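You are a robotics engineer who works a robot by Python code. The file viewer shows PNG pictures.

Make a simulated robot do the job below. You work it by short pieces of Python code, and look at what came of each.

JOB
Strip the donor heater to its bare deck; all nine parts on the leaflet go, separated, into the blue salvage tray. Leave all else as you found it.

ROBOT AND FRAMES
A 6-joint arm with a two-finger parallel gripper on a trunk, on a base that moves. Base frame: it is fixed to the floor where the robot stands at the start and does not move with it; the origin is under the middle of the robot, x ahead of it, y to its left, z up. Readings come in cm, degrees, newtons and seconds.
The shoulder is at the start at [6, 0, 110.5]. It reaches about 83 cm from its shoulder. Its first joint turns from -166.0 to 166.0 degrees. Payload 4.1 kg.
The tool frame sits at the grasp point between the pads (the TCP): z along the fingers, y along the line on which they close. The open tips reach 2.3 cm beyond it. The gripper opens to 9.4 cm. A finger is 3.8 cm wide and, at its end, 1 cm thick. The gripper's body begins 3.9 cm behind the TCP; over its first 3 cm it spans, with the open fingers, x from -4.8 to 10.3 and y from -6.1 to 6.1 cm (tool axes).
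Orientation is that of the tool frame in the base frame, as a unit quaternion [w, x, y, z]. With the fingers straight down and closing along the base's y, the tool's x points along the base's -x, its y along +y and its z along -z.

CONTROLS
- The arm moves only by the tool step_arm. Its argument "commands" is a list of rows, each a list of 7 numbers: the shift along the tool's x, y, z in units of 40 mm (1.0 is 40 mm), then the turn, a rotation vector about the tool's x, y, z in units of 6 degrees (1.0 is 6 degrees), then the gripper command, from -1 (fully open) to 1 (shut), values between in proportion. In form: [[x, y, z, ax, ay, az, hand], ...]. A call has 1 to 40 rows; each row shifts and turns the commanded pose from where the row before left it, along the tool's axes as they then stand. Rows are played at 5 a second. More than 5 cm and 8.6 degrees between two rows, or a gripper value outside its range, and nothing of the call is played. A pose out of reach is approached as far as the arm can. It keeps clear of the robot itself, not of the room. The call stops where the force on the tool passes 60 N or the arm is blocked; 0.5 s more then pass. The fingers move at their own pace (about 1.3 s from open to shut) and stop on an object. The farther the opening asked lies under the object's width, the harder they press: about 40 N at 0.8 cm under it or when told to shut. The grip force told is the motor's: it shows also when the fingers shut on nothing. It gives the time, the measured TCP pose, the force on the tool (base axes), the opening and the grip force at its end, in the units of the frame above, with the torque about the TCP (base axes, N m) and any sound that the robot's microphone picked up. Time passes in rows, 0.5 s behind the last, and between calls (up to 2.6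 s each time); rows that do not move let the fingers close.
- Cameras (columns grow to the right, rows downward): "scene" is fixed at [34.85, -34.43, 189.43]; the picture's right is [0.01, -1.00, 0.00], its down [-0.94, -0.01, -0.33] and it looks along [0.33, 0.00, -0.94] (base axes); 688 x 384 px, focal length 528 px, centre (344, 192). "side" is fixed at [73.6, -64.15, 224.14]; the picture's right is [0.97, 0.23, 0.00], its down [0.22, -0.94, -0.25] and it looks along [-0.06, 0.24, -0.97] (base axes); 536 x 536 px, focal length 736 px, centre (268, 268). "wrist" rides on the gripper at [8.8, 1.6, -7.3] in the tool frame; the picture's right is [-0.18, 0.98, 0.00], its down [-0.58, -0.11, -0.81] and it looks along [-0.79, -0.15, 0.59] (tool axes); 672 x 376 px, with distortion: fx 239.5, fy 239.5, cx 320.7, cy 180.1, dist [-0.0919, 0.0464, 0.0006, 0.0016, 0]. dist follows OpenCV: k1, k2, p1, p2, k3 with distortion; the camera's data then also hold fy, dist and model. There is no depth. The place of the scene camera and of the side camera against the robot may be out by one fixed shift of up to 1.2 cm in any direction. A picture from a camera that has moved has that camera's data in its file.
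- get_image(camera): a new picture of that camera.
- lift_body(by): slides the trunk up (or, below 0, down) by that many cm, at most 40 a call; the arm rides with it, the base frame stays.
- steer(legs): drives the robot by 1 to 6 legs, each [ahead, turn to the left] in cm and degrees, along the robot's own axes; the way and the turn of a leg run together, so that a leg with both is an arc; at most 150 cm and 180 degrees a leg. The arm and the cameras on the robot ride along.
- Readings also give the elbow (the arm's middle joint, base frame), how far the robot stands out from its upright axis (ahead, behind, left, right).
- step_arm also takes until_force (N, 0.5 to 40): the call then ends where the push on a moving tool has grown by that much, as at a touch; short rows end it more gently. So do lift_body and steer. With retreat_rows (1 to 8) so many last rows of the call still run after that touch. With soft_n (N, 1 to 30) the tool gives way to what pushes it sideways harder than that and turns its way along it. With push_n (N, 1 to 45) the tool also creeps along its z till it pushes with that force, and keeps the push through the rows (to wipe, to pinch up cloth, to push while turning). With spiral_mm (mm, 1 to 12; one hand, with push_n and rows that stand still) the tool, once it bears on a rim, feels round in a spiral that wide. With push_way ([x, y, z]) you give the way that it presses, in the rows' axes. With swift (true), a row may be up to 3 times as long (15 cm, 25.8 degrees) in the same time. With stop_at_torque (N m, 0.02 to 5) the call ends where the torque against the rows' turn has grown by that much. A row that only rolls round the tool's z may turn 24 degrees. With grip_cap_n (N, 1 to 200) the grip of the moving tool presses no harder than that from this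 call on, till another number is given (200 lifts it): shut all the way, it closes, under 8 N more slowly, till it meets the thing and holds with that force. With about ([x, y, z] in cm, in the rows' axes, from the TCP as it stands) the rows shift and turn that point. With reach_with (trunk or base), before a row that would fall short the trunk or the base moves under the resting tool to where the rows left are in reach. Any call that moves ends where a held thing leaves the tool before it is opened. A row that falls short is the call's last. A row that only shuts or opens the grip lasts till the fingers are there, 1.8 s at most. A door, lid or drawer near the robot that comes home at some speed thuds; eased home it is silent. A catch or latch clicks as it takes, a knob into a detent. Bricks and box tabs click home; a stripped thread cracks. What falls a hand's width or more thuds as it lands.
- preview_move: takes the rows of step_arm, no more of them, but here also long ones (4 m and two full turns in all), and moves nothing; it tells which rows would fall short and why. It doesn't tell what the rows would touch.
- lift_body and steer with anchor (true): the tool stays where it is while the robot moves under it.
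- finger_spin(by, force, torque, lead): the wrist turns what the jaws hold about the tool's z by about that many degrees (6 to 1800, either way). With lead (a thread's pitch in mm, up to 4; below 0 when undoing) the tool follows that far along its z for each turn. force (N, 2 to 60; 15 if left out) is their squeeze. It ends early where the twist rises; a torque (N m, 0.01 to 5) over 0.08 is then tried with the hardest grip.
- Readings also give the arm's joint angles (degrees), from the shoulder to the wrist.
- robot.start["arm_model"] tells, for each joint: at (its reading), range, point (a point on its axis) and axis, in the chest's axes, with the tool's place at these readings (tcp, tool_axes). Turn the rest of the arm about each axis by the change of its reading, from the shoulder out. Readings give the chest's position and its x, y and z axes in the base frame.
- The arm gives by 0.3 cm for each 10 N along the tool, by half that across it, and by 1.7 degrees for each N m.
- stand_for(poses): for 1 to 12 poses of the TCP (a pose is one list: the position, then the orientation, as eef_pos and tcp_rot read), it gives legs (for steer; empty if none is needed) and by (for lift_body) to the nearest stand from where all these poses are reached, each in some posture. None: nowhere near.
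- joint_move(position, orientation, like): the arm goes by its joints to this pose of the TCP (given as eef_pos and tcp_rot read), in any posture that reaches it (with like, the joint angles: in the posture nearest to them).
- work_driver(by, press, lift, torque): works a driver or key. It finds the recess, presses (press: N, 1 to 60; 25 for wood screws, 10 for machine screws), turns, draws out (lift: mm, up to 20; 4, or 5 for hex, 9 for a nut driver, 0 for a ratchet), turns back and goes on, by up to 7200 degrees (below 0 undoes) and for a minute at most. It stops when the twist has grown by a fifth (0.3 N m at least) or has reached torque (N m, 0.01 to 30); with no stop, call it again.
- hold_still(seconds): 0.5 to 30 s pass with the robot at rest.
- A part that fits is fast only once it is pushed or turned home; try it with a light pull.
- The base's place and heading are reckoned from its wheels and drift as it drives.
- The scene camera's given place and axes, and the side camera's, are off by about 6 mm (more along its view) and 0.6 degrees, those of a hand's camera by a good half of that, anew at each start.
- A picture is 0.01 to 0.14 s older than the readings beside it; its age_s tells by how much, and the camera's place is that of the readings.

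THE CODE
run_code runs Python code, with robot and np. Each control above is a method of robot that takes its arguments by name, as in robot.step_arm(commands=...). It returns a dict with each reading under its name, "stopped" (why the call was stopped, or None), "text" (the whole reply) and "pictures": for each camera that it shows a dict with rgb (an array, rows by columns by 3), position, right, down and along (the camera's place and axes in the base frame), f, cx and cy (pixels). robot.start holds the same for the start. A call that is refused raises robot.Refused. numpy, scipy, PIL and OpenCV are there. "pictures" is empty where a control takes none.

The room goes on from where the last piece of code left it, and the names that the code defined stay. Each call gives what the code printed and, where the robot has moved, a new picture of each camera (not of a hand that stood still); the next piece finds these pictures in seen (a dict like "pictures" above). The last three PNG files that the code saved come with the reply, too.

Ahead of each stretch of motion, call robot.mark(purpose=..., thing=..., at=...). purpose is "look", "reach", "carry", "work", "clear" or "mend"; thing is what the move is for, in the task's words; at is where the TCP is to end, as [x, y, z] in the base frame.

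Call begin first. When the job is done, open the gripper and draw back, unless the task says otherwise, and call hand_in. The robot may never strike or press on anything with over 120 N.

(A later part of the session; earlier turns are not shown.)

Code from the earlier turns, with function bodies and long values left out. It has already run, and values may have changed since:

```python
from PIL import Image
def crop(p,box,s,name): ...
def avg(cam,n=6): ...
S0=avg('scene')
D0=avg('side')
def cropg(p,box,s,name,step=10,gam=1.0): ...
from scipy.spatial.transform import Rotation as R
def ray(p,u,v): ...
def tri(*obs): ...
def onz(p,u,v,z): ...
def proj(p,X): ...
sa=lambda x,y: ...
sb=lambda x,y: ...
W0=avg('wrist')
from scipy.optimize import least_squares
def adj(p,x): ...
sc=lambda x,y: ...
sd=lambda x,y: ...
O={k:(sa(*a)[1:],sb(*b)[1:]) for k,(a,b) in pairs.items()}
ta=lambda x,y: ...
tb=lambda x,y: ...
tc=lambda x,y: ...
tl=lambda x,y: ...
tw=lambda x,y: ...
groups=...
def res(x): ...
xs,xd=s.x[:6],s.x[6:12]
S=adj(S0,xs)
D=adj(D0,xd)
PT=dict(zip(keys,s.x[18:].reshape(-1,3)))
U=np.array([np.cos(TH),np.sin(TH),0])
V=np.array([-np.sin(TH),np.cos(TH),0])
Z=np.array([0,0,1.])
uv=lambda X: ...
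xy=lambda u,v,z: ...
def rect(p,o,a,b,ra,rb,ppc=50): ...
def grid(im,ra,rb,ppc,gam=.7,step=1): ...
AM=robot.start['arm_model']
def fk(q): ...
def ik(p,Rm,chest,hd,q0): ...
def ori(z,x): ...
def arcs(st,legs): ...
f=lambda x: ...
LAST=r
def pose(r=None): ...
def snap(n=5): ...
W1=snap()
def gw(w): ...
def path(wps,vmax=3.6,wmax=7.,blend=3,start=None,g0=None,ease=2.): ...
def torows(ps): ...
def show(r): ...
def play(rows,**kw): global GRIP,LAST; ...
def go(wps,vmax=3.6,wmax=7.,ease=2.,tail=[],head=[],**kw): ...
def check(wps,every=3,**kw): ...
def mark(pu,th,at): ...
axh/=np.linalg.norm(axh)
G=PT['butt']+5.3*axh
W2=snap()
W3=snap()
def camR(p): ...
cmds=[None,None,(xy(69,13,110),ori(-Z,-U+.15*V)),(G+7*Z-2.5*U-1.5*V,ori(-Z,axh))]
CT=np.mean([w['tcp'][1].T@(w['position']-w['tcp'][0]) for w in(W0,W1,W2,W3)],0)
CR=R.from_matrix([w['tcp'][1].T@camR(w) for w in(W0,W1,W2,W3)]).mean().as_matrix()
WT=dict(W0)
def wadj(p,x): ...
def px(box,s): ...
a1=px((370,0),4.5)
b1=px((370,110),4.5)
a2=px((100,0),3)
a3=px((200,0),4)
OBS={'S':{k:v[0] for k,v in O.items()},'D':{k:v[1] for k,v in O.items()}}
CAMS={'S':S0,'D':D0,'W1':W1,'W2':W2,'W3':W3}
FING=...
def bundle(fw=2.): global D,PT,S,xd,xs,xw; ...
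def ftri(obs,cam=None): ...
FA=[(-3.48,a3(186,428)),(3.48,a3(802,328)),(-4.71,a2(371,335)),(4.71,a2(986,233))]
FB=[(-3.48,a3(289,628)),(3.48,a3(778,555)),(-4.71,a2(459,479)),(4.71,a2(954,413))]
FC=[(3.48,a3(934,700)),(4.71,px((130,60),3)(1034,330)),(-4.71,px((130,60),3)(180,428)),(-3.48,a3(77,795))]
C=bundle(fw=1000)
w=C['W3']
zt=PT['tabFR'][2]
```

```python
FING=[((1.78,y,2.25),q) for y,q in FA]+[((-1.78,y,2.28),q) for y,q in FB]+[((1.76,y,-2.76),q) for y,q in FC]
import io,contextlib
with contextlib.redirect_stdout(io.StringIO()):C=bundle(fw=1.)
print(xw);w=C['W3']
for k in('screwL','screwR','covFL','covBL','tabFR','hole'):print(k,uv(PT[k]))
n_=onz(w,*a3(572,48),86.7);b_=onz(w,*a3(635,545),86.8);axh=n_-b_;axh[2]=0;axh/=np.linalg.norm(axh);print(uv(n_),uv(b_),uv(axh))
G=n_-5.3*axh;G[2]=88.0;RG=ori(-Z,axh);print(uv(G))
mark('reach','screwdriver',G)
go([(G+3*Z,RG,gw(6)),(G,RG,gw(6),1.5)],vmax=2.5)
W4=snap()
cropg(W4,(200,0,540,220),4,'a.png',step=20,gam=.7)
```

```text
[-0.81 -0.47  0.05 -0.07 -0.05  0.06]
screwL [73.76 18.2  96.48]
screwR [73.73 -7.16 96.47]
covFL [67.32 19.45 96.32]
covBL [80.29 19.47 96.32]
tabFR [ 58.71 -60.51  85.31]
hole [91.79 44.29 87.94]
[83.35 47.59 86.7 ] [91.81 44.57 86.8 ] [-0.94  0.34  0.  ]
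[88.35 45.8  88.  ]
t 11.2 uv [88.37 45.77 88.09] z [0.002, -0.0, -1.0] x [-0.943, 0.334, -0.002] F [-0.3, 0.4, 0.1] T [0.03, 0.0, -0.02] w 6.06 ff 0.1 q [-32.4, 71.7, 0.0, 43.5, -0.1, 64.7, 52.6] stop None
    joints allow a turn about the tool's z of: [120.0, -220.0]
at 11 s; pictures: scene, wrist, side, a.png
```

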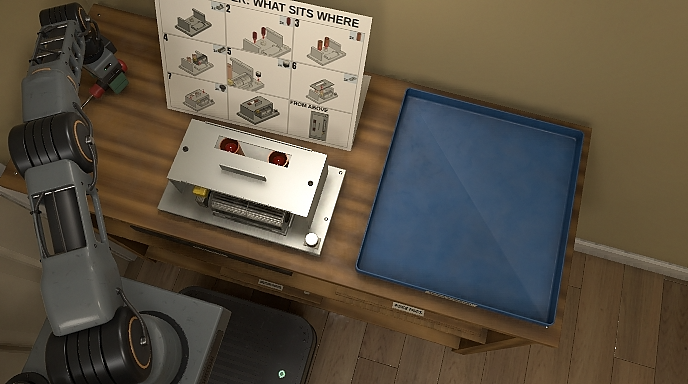

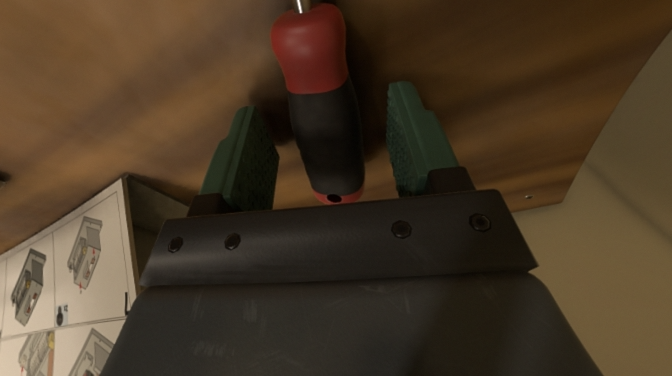

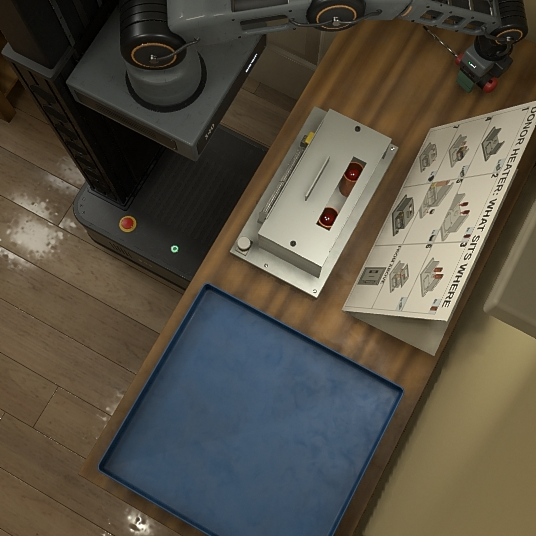

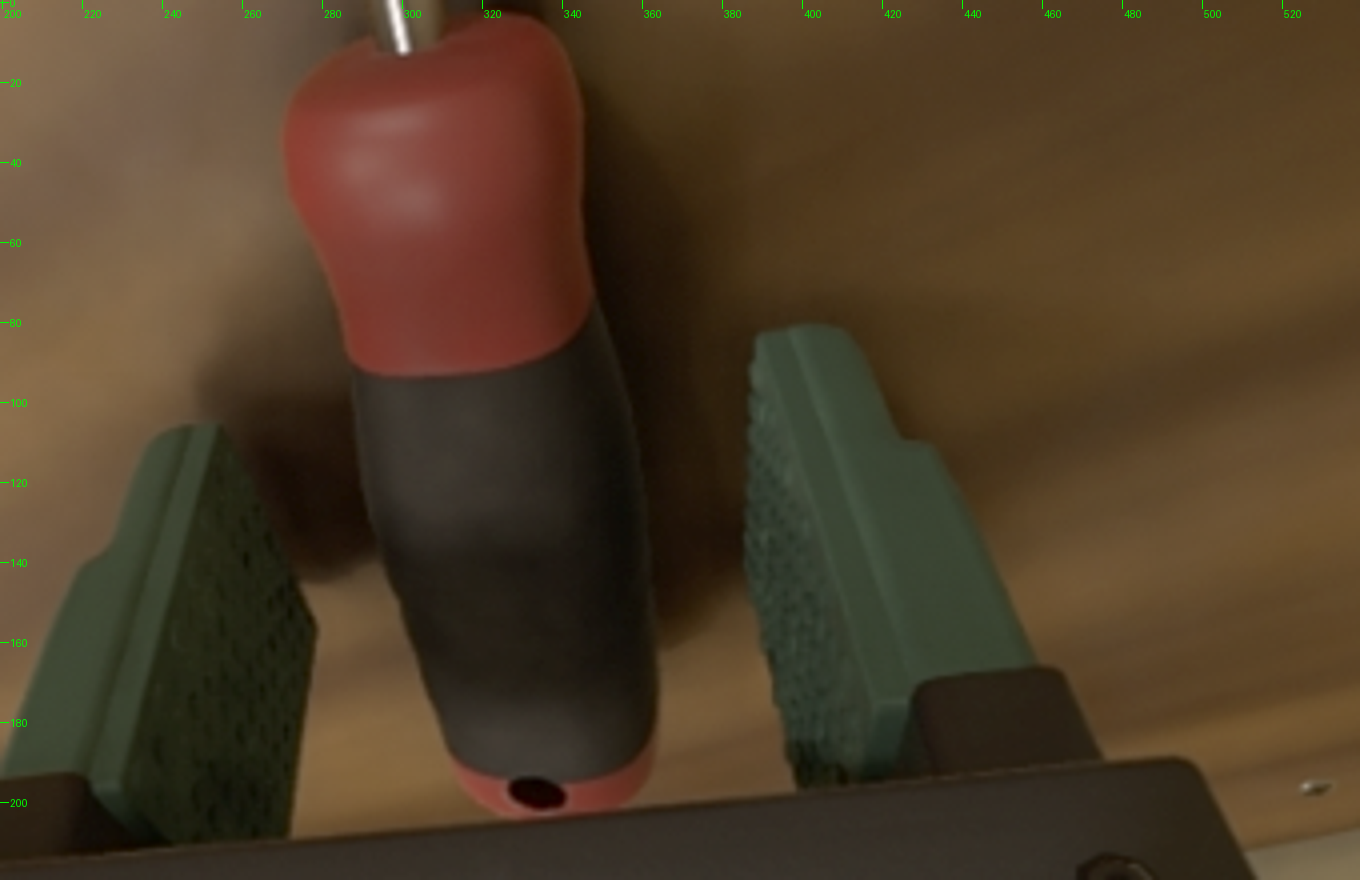

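```python
G0=pose()
w3,w4=wadj(W3,xw),wadj(W4,xw)
for n,a,b in[('hole',(627,590),(537,793)),('neck',(568,58),(402,52))]:
    X,e=tri((w3,*a3(*a)),(w4,*a3(*b)));print(n,uv(X),e)
play([[0,0,0,0,0,0,1.]])
W5=snap()
RS=ori(-Z,-V);SET=xy(70.0,19.05,99.1)
if 2.5<LAST['gripper_width']<3.6:
    mark('carry','screwdriver',SET)
    go([(G+4*Z,RG,1,2.),(xy(78,37,102),ori(-Z,-U-.6*V),1),(SET+3.5*Z+2*V,RS,1),(SET+1.6*Z,RS,1,1.5)])
W6=snap();S6=avg('scene');D6=avg('side')
Image.fromarray(np.vstack([W5['rgb'][:220],W6['rgb'][:220]])).resize((1344,880),Image.BICUBIC).save('a.png')
cropg(S6,(130,100,360,265),6,'b.png');cropg(D6,(220,60,420,280),5,'c.png')
```

```text
hole [91.78 44.24 87.89] [0.04 0.04]
neck [83.42 47.49 86.64] [0.03 0.03]
t 12.3 uv [88.31 45.63 87.95] z [0.002, -0.0, -1.0] x [-0.943, 0.334, -0.002] F [0.5, 0.8, 0.2] T [-0.01, -0.02, 0.05] w 3.27 ff 40.2 q [-32.4, 71.6, 0.0, 43.7, -0.1, 64.6, 52.6] stop None
    mean force: [0.44, 0.1, 0.23]
    joints allow a turn about the tool's z of: [120.0, -220.0]
t 13.6 uv [85.82 43.7  94.66] z [0.002, 0.002, -1.0] x [-0.992, 0.126, -0.002] F [-0.7, -0.3, -0.5] T [-0.02, 0.0, 0.03] w 0.01 ff 29.8 q [-32.0, 56.5, 0.0, 61.0, 0.0, 62.5, 39.6] stop stopped in row 6: the held thing left the tool; the commanded pose is now the measured one
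    joints allow a turn about the tool's z of: [130.0, -210.0]
    stopped in row 6: the held thing left the tool; the commanded pose is now the measured one
at 14 s; pictures: scene, wrist, side, a.png, b.png, c.png
```

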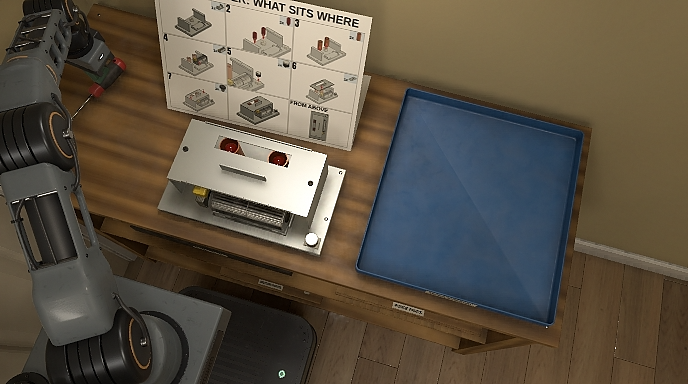

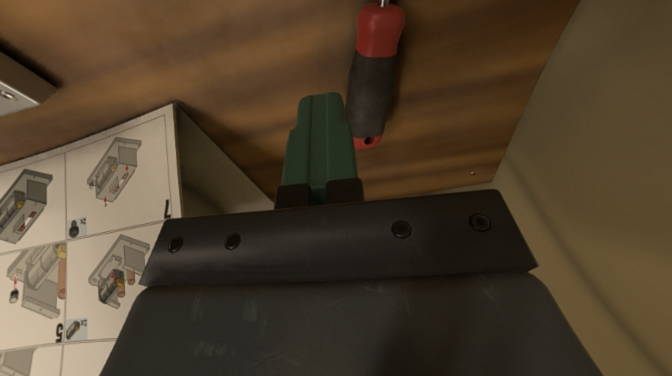

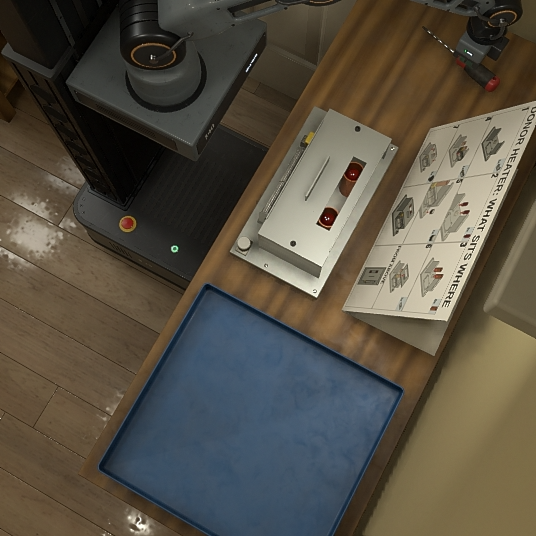

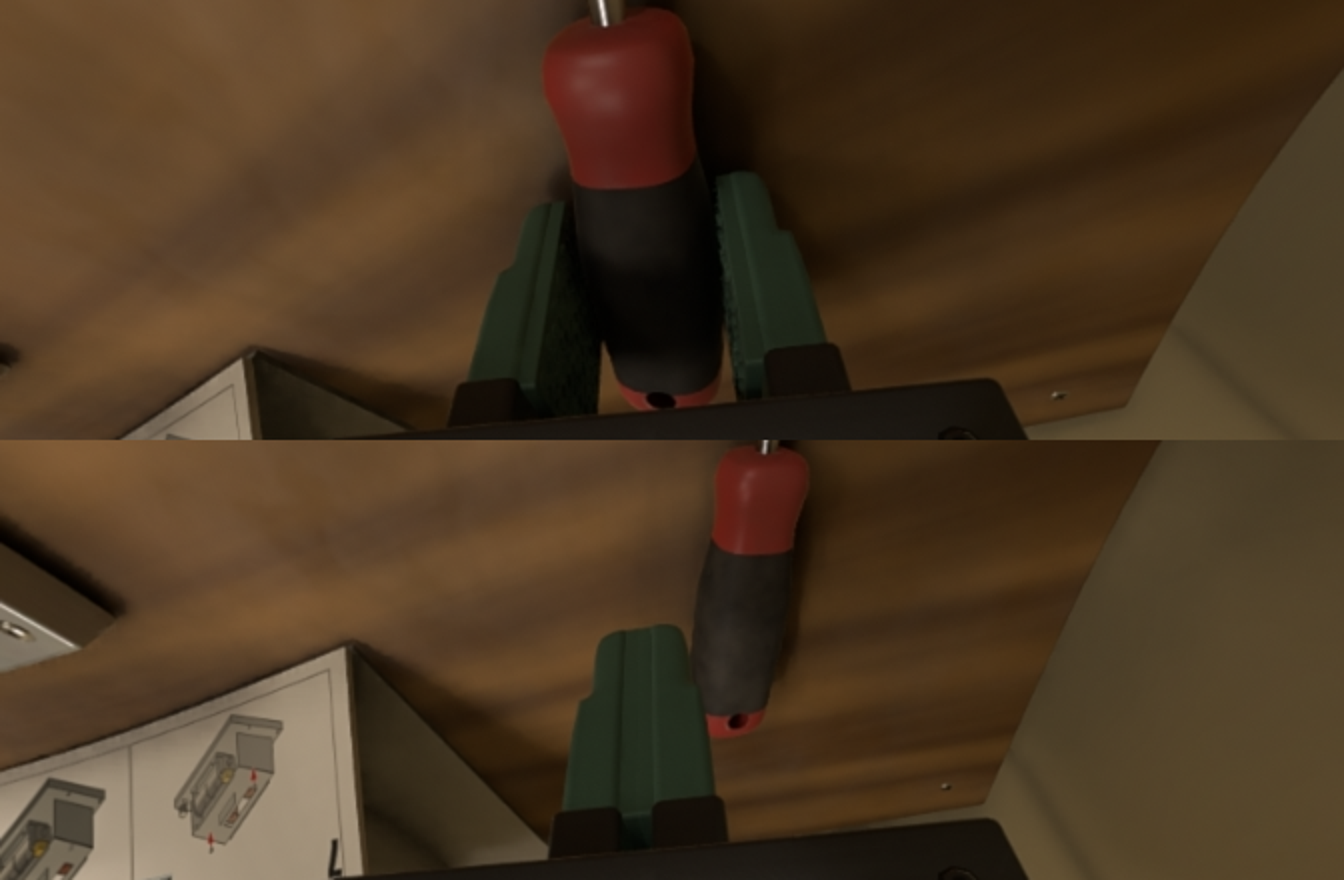

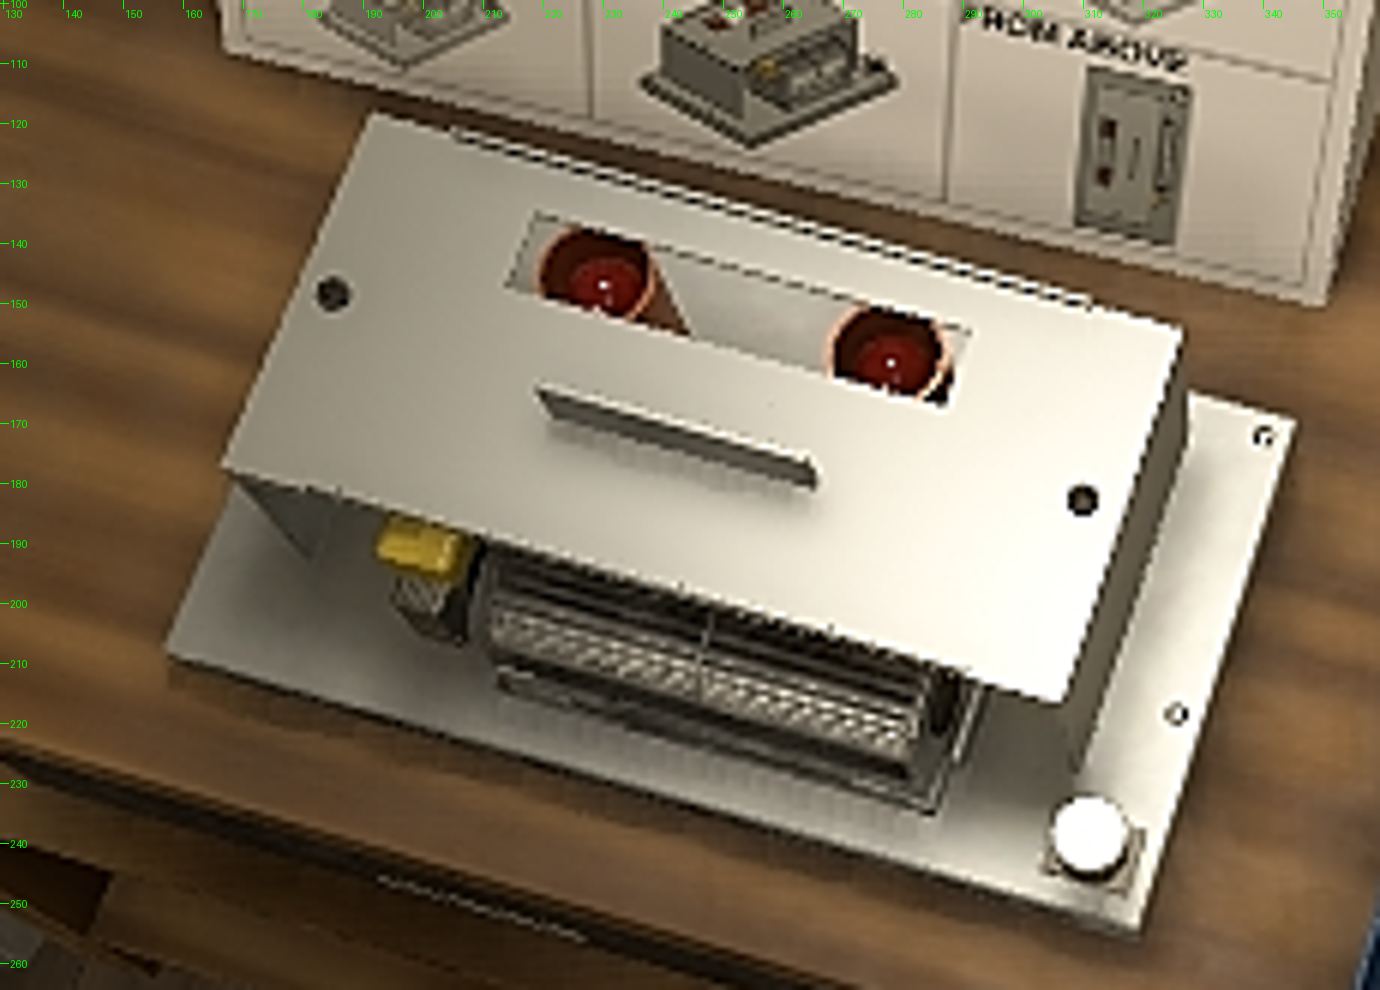

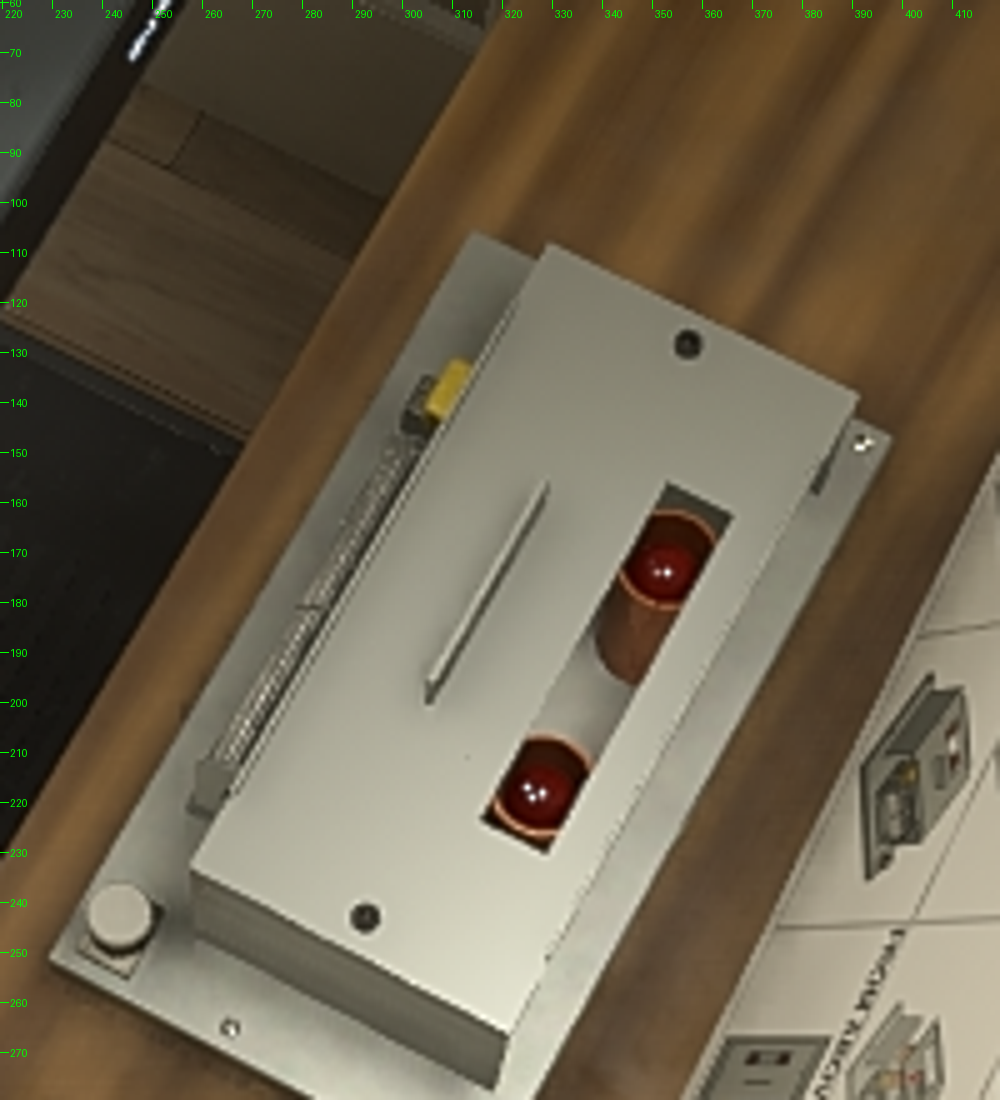

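```python
w5,w6=wadj(W5,xw),wadj(W6,xw)
cropg(W6,(270,0,450,170),6,'a.png',step=10,gam=.55)
cropg(W5,(230,0,430,215),5,'b.png',step=10,gam=.55)
# table height from marks on the table seen in W3, W4, W6
print('tabscrew',uv(tri((w3,*a3(1239,633)),(w4,*a3(1315,788)),(w6,472.3,173.2))[0]))
print('lfFL',uv(tri((w3,190,142.5),(w4,123,177.5),(w6,173,103.5))[0]))
print(uv(PT['tip']))
```

```text
tabscrew [104.52  56.25  84.77]
lfFL [85.52 30.56 85.27]
[74.11 51.13 85.15]
at 14 s; pictures: a.png, b.png
```

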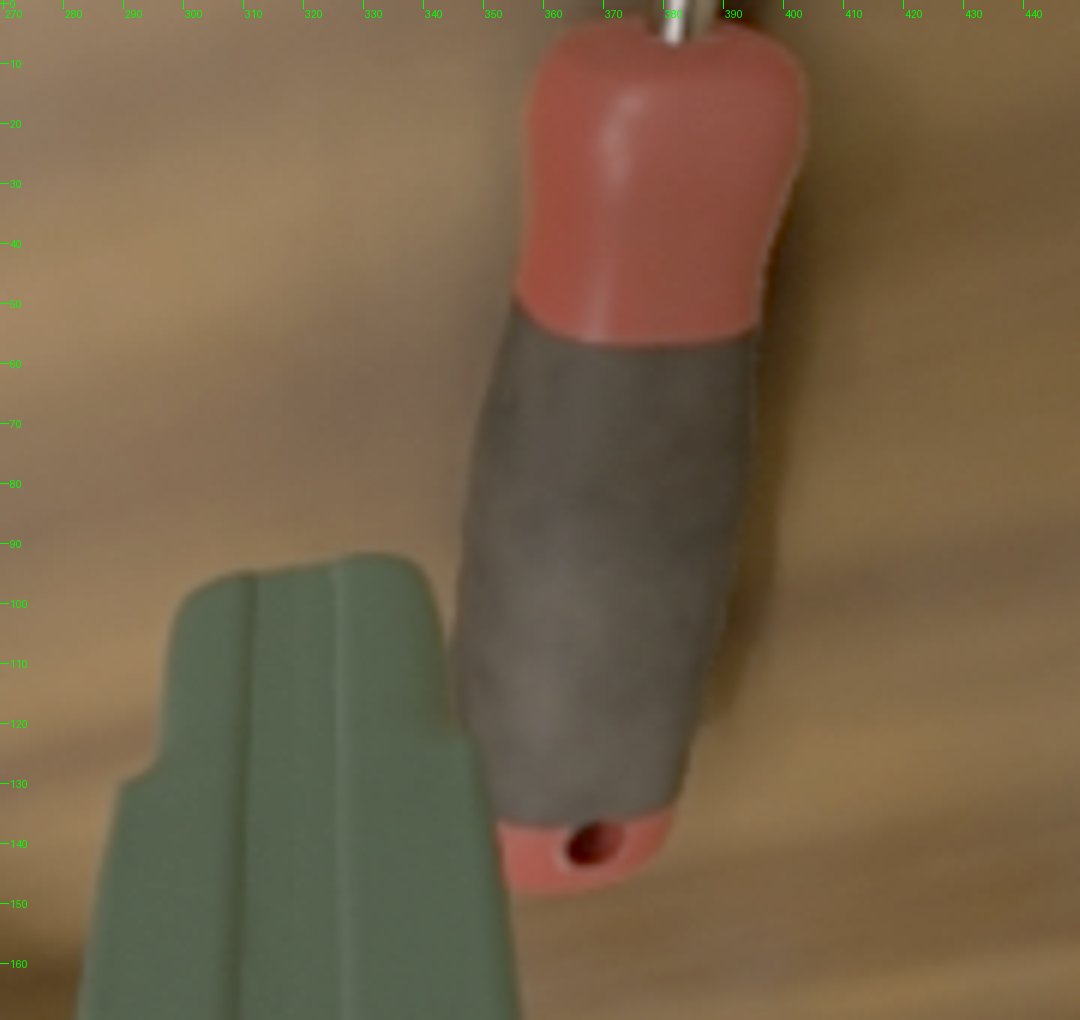

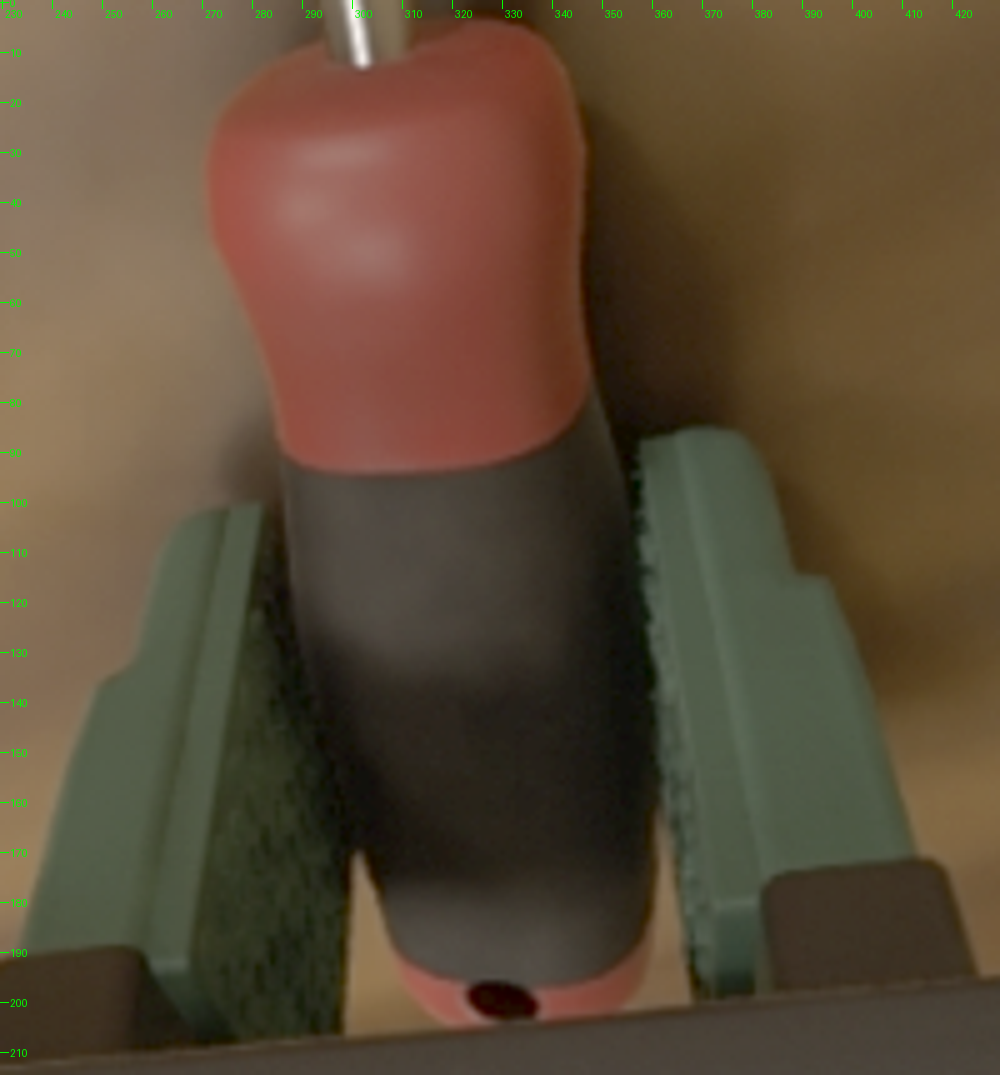

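```python
a6=px((270,0),6)
n_=onz(w6,*a6(684,30),86.35);m_=onz(w6,*a6(596,580),86.35);b_=onz(w6,*a6(566,780),86.35);print(uv(n_),uv(m_),uv(b_))
axh2=n_-b_;axh2[2]=0;axh2/=np.linalg.norm(axh2);print(uv(axh2))
G=n_-5.3*axh2;G[2]=87.9;RG=ori(-Z,axh2);print(uv(G))
mark('mend','screwdriver',G-.8*Z)
p,_=pose()
go([(G+5.6*Z,RG,gw(5.6),.8),(G,RG,gw(5.6),1.6)],head=[gw(5.6)])
go([(G-1.5*Z,RG,None)],vmax=.2,ease=.1,until_force=3)
W7=snap()
cropg(W7,(200,0,540,220),4,'a.png',step=20,gam=.7)
```

```text
[83.51 47.71 86.35] [89.18 45.99 86.35] [92.32 45.07 86.35]
[-0.96  0.29  0.  ]
[88.58 46.19 87.9 ]
t 17.4 uv [88.72 46.15 87.91] z [-0.006, -0.002, -1.0] x [-0.959, 0.285, 0.005] F [-0.1, -0.8, 0.1] T [0.05, -0.01, -0.01] w 5.65 ff 0.0 q [-32.6, 74.3, 0.0, 38.9, 0.0, 67.2, 49.6] stop None
    joints allow a turn about the tool's z of: [120.0, -220.0]
t 19.0 uv [88.51 46.2  87.3 ] z [0.004, -0.0, -1.0] x [-0.959, 0.285, -0.004] F [1.3, -0.1, 0.5] T [0.01, 0.0, 0.0] w 5.65 ff 0.1 q [-32.6, 74.1, 0.0, 40.2, -0.2, 65.6, 49.7] stop stopped in row 6: the force on the tool changed by as much as was asked; the commanded pose now lies on the row's line, as far along as the tool got
    joints allow a turn about the tool's z of: [120.0, -220.0]
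    stopped in row 6: the force on the tool changed by as much as was asked; the commanded pose now lies on the row's line, as far along as the tool got
at 19 s; pictures: scene, wrist, side, a.png
```

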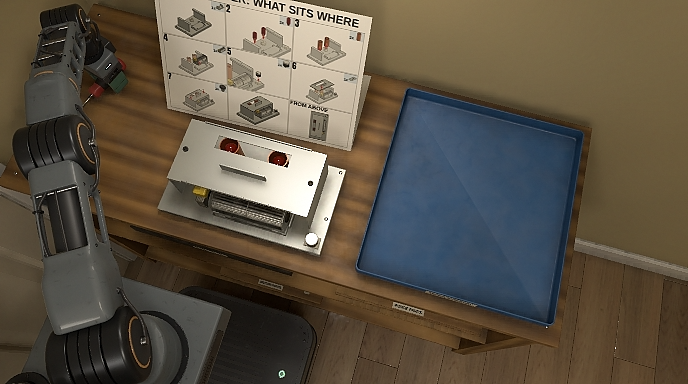

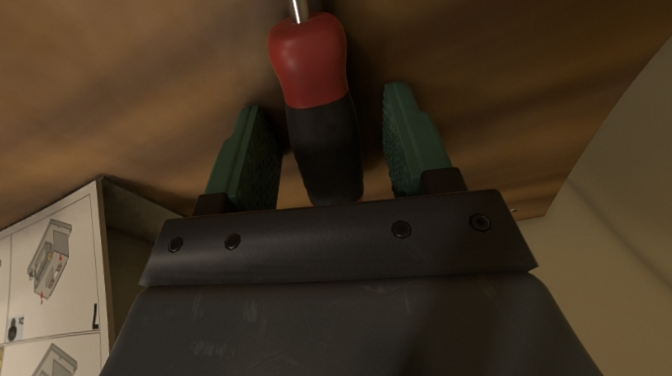

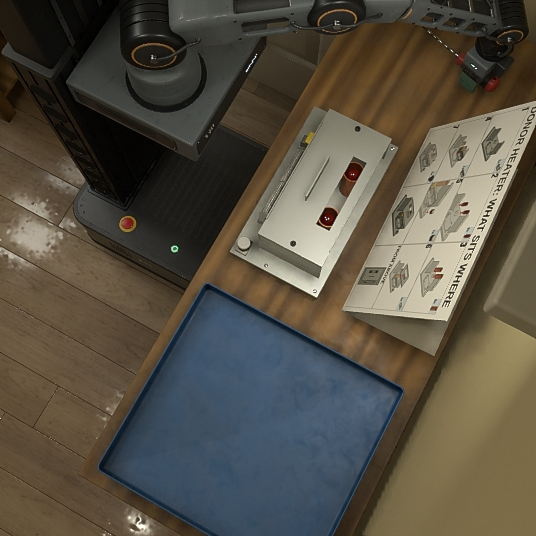

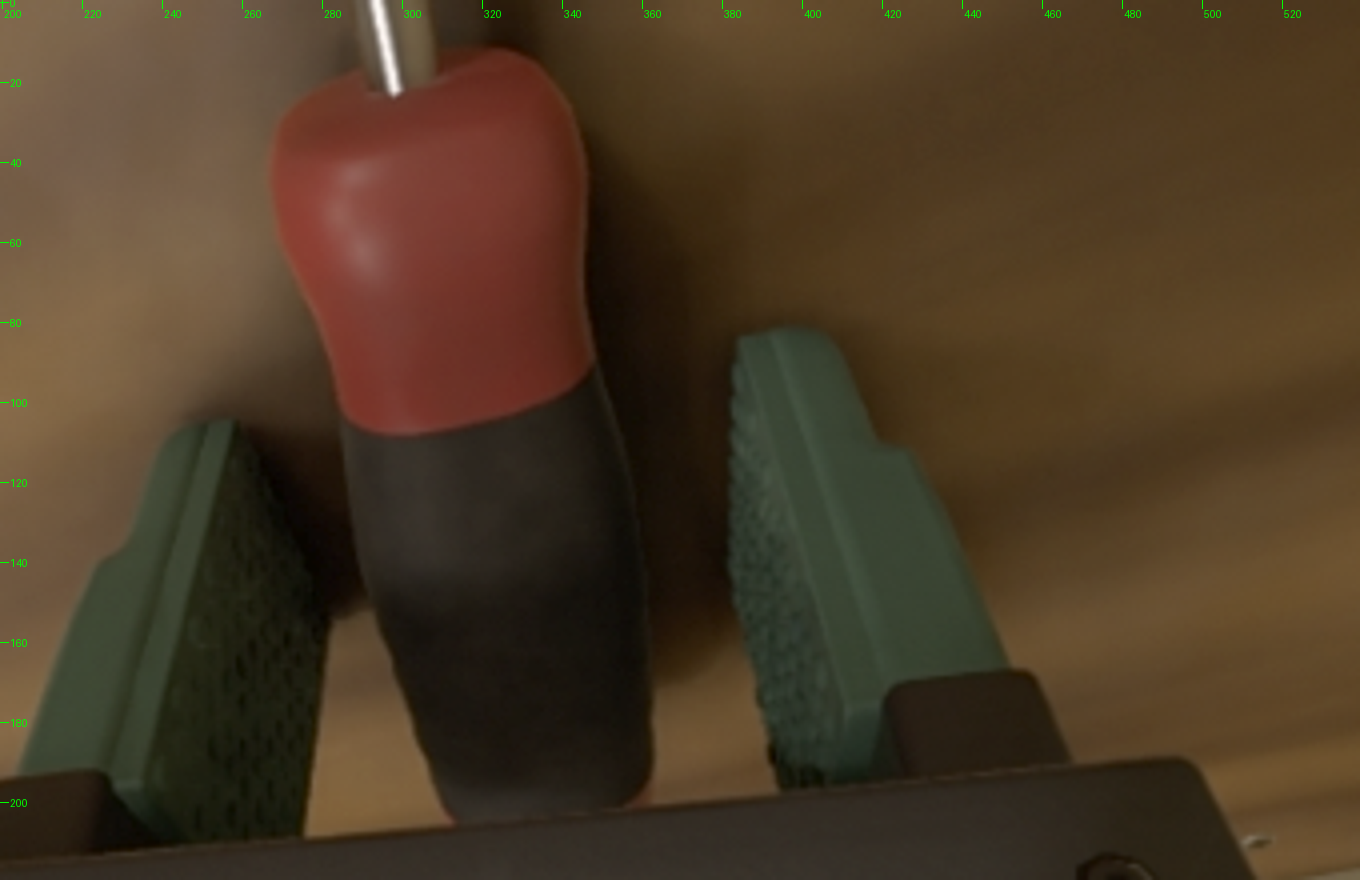

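```python
ZT=85.0
play([[0,0,-.015,0,0,0,1.],[0,0,0,0,0,0,1.]]+[[0,0,0,0,0,0,1.]]*2)
G1=pose();W8=snap()
mark('carry','screwdriver',SET)
go([(G1[0]+3*Z,None,1)],vmax=1.2)
W9=snap()
Image.fromarray(np.hstack([W8['rgb'][:220,230:430],W9['rgb'][:220,230:430]])).resize((1400,770),Image.BICUBIC).point(lambda v:255*(v/255)**.6).save('a.png')
```

```text
t 20.6 uv [88.58 46.2  87.34] z [0.004, -0.0, -1.0] x [-0.959, 0.285, -0.004] F [-0.2, -0.3, 0.0] T [0.0, -0.03, 0.01] w 3.25 ff 39.9 q [-32.7, 74.1, 0.0, 40.1, -0.2, 65.7, 49.8] stop None
    mean force: [0.18, -0.35, 0.53]
    joints allow a turn about the tool's z of: [120.0, -220.0]
t 22.0 uv [88.57 46.12 90.26] z [0.006, -0.0, -1.0] x [-0.959, 0.285, -0.006] F [-0.3, 0.4, -1.5] T [-0.02, -0.06, 0.01] w 3.25 ff 39.5 q [-32.6, 70.5, 0.0, 42.0, -0.3, 67.4, 49.7] stop None
    joints allow a turn about the tool's z of: [120.0, -220.0]
at 22 s; pictures: scene, wrist, side, a.png
```

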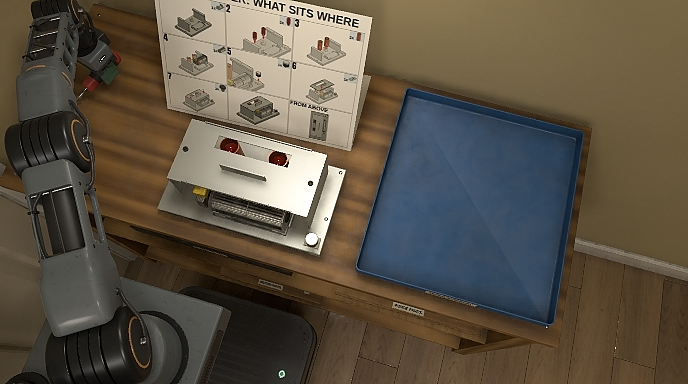

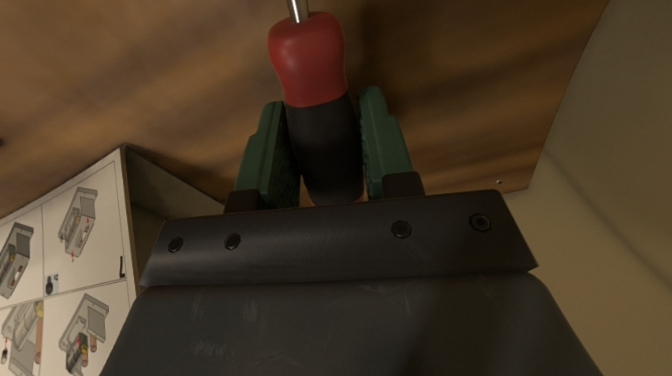

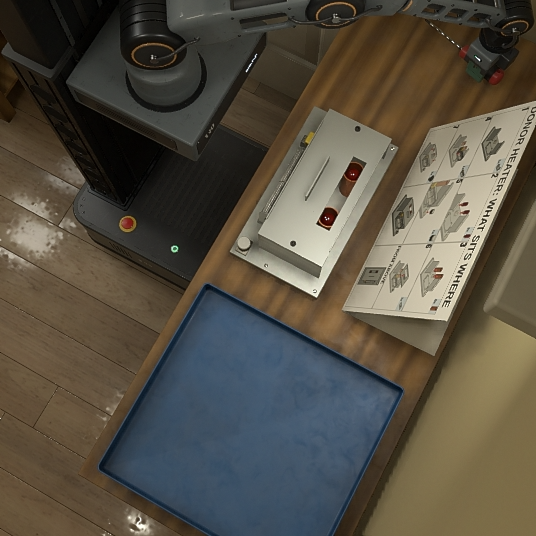

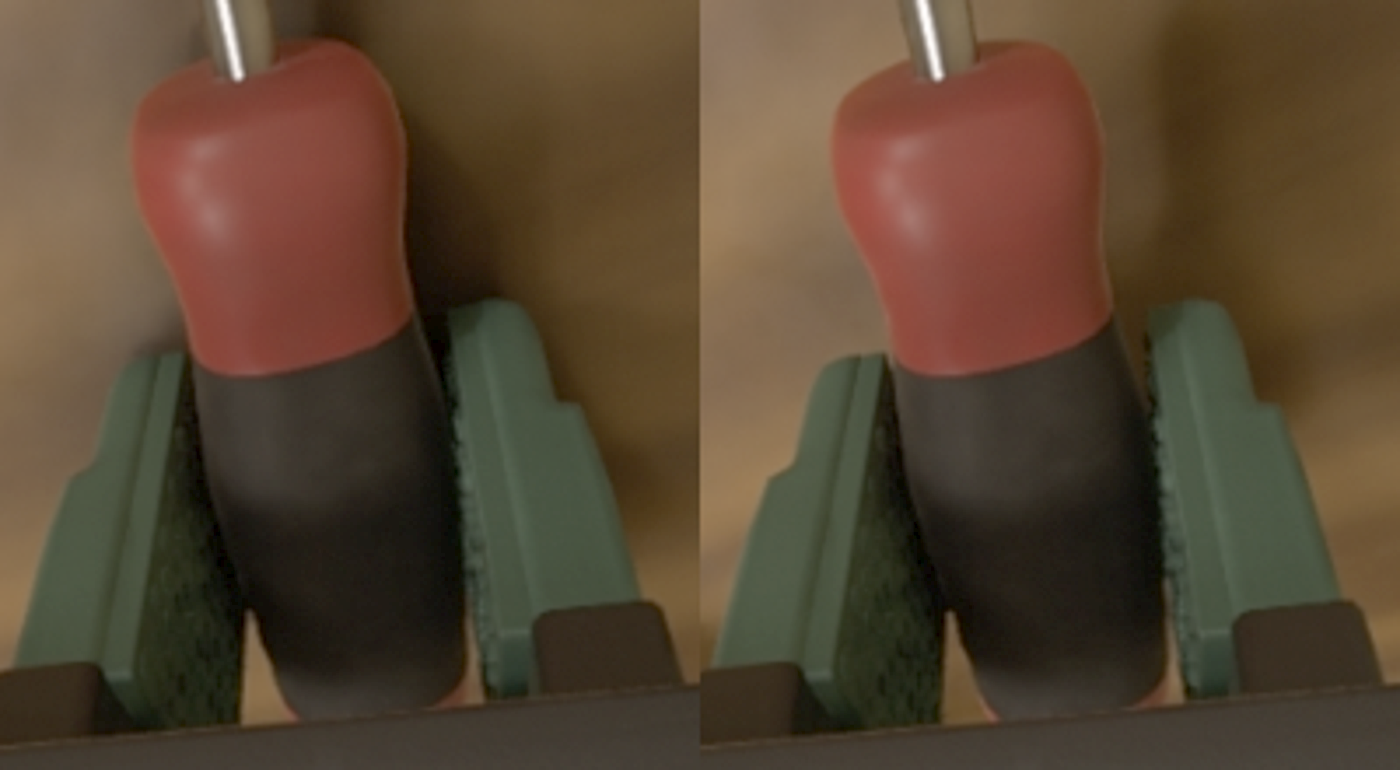

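```python
SET=xy(70.0,19.05,98.6)
mark('carry','screwdriver',SET)
go([(xy(78,37,102),ori(-Z,-U-.6*V),1),(SET+3.8*Z+2*V,RS,1),(SET+1.3*Z,RS,1,1.5)],vmax=3,wmax=6)
W10=snap();S6=avg('scene');D6=avg('side')
cropg(W10,(100,0,560,220),3,'a.png',step=20,gam=.7)
cropg(S6,(130,100,360,265),6,'b.png');cropg(D6,(220,60,420,280),5,'c.png')
```

```text
t 26.8 uv [69.97 19.15 99.97] z [-0.005, 0.004, -1.0] x [-0.0, -1.0, -0.004] F [0.7, -0.4, -1.0] T [0.05, 0.0, 0.01] w 3.25 ff 40.2 q [-11.5, 11.7, 0.0, 126.1, 0.4, 42.4, -78.3] stop None
    joints allow a turn about the tool's z of: [250.0, -90.0]
at 27 s; pictures: scene, wrist, side, a.png, b.png, c.png
```

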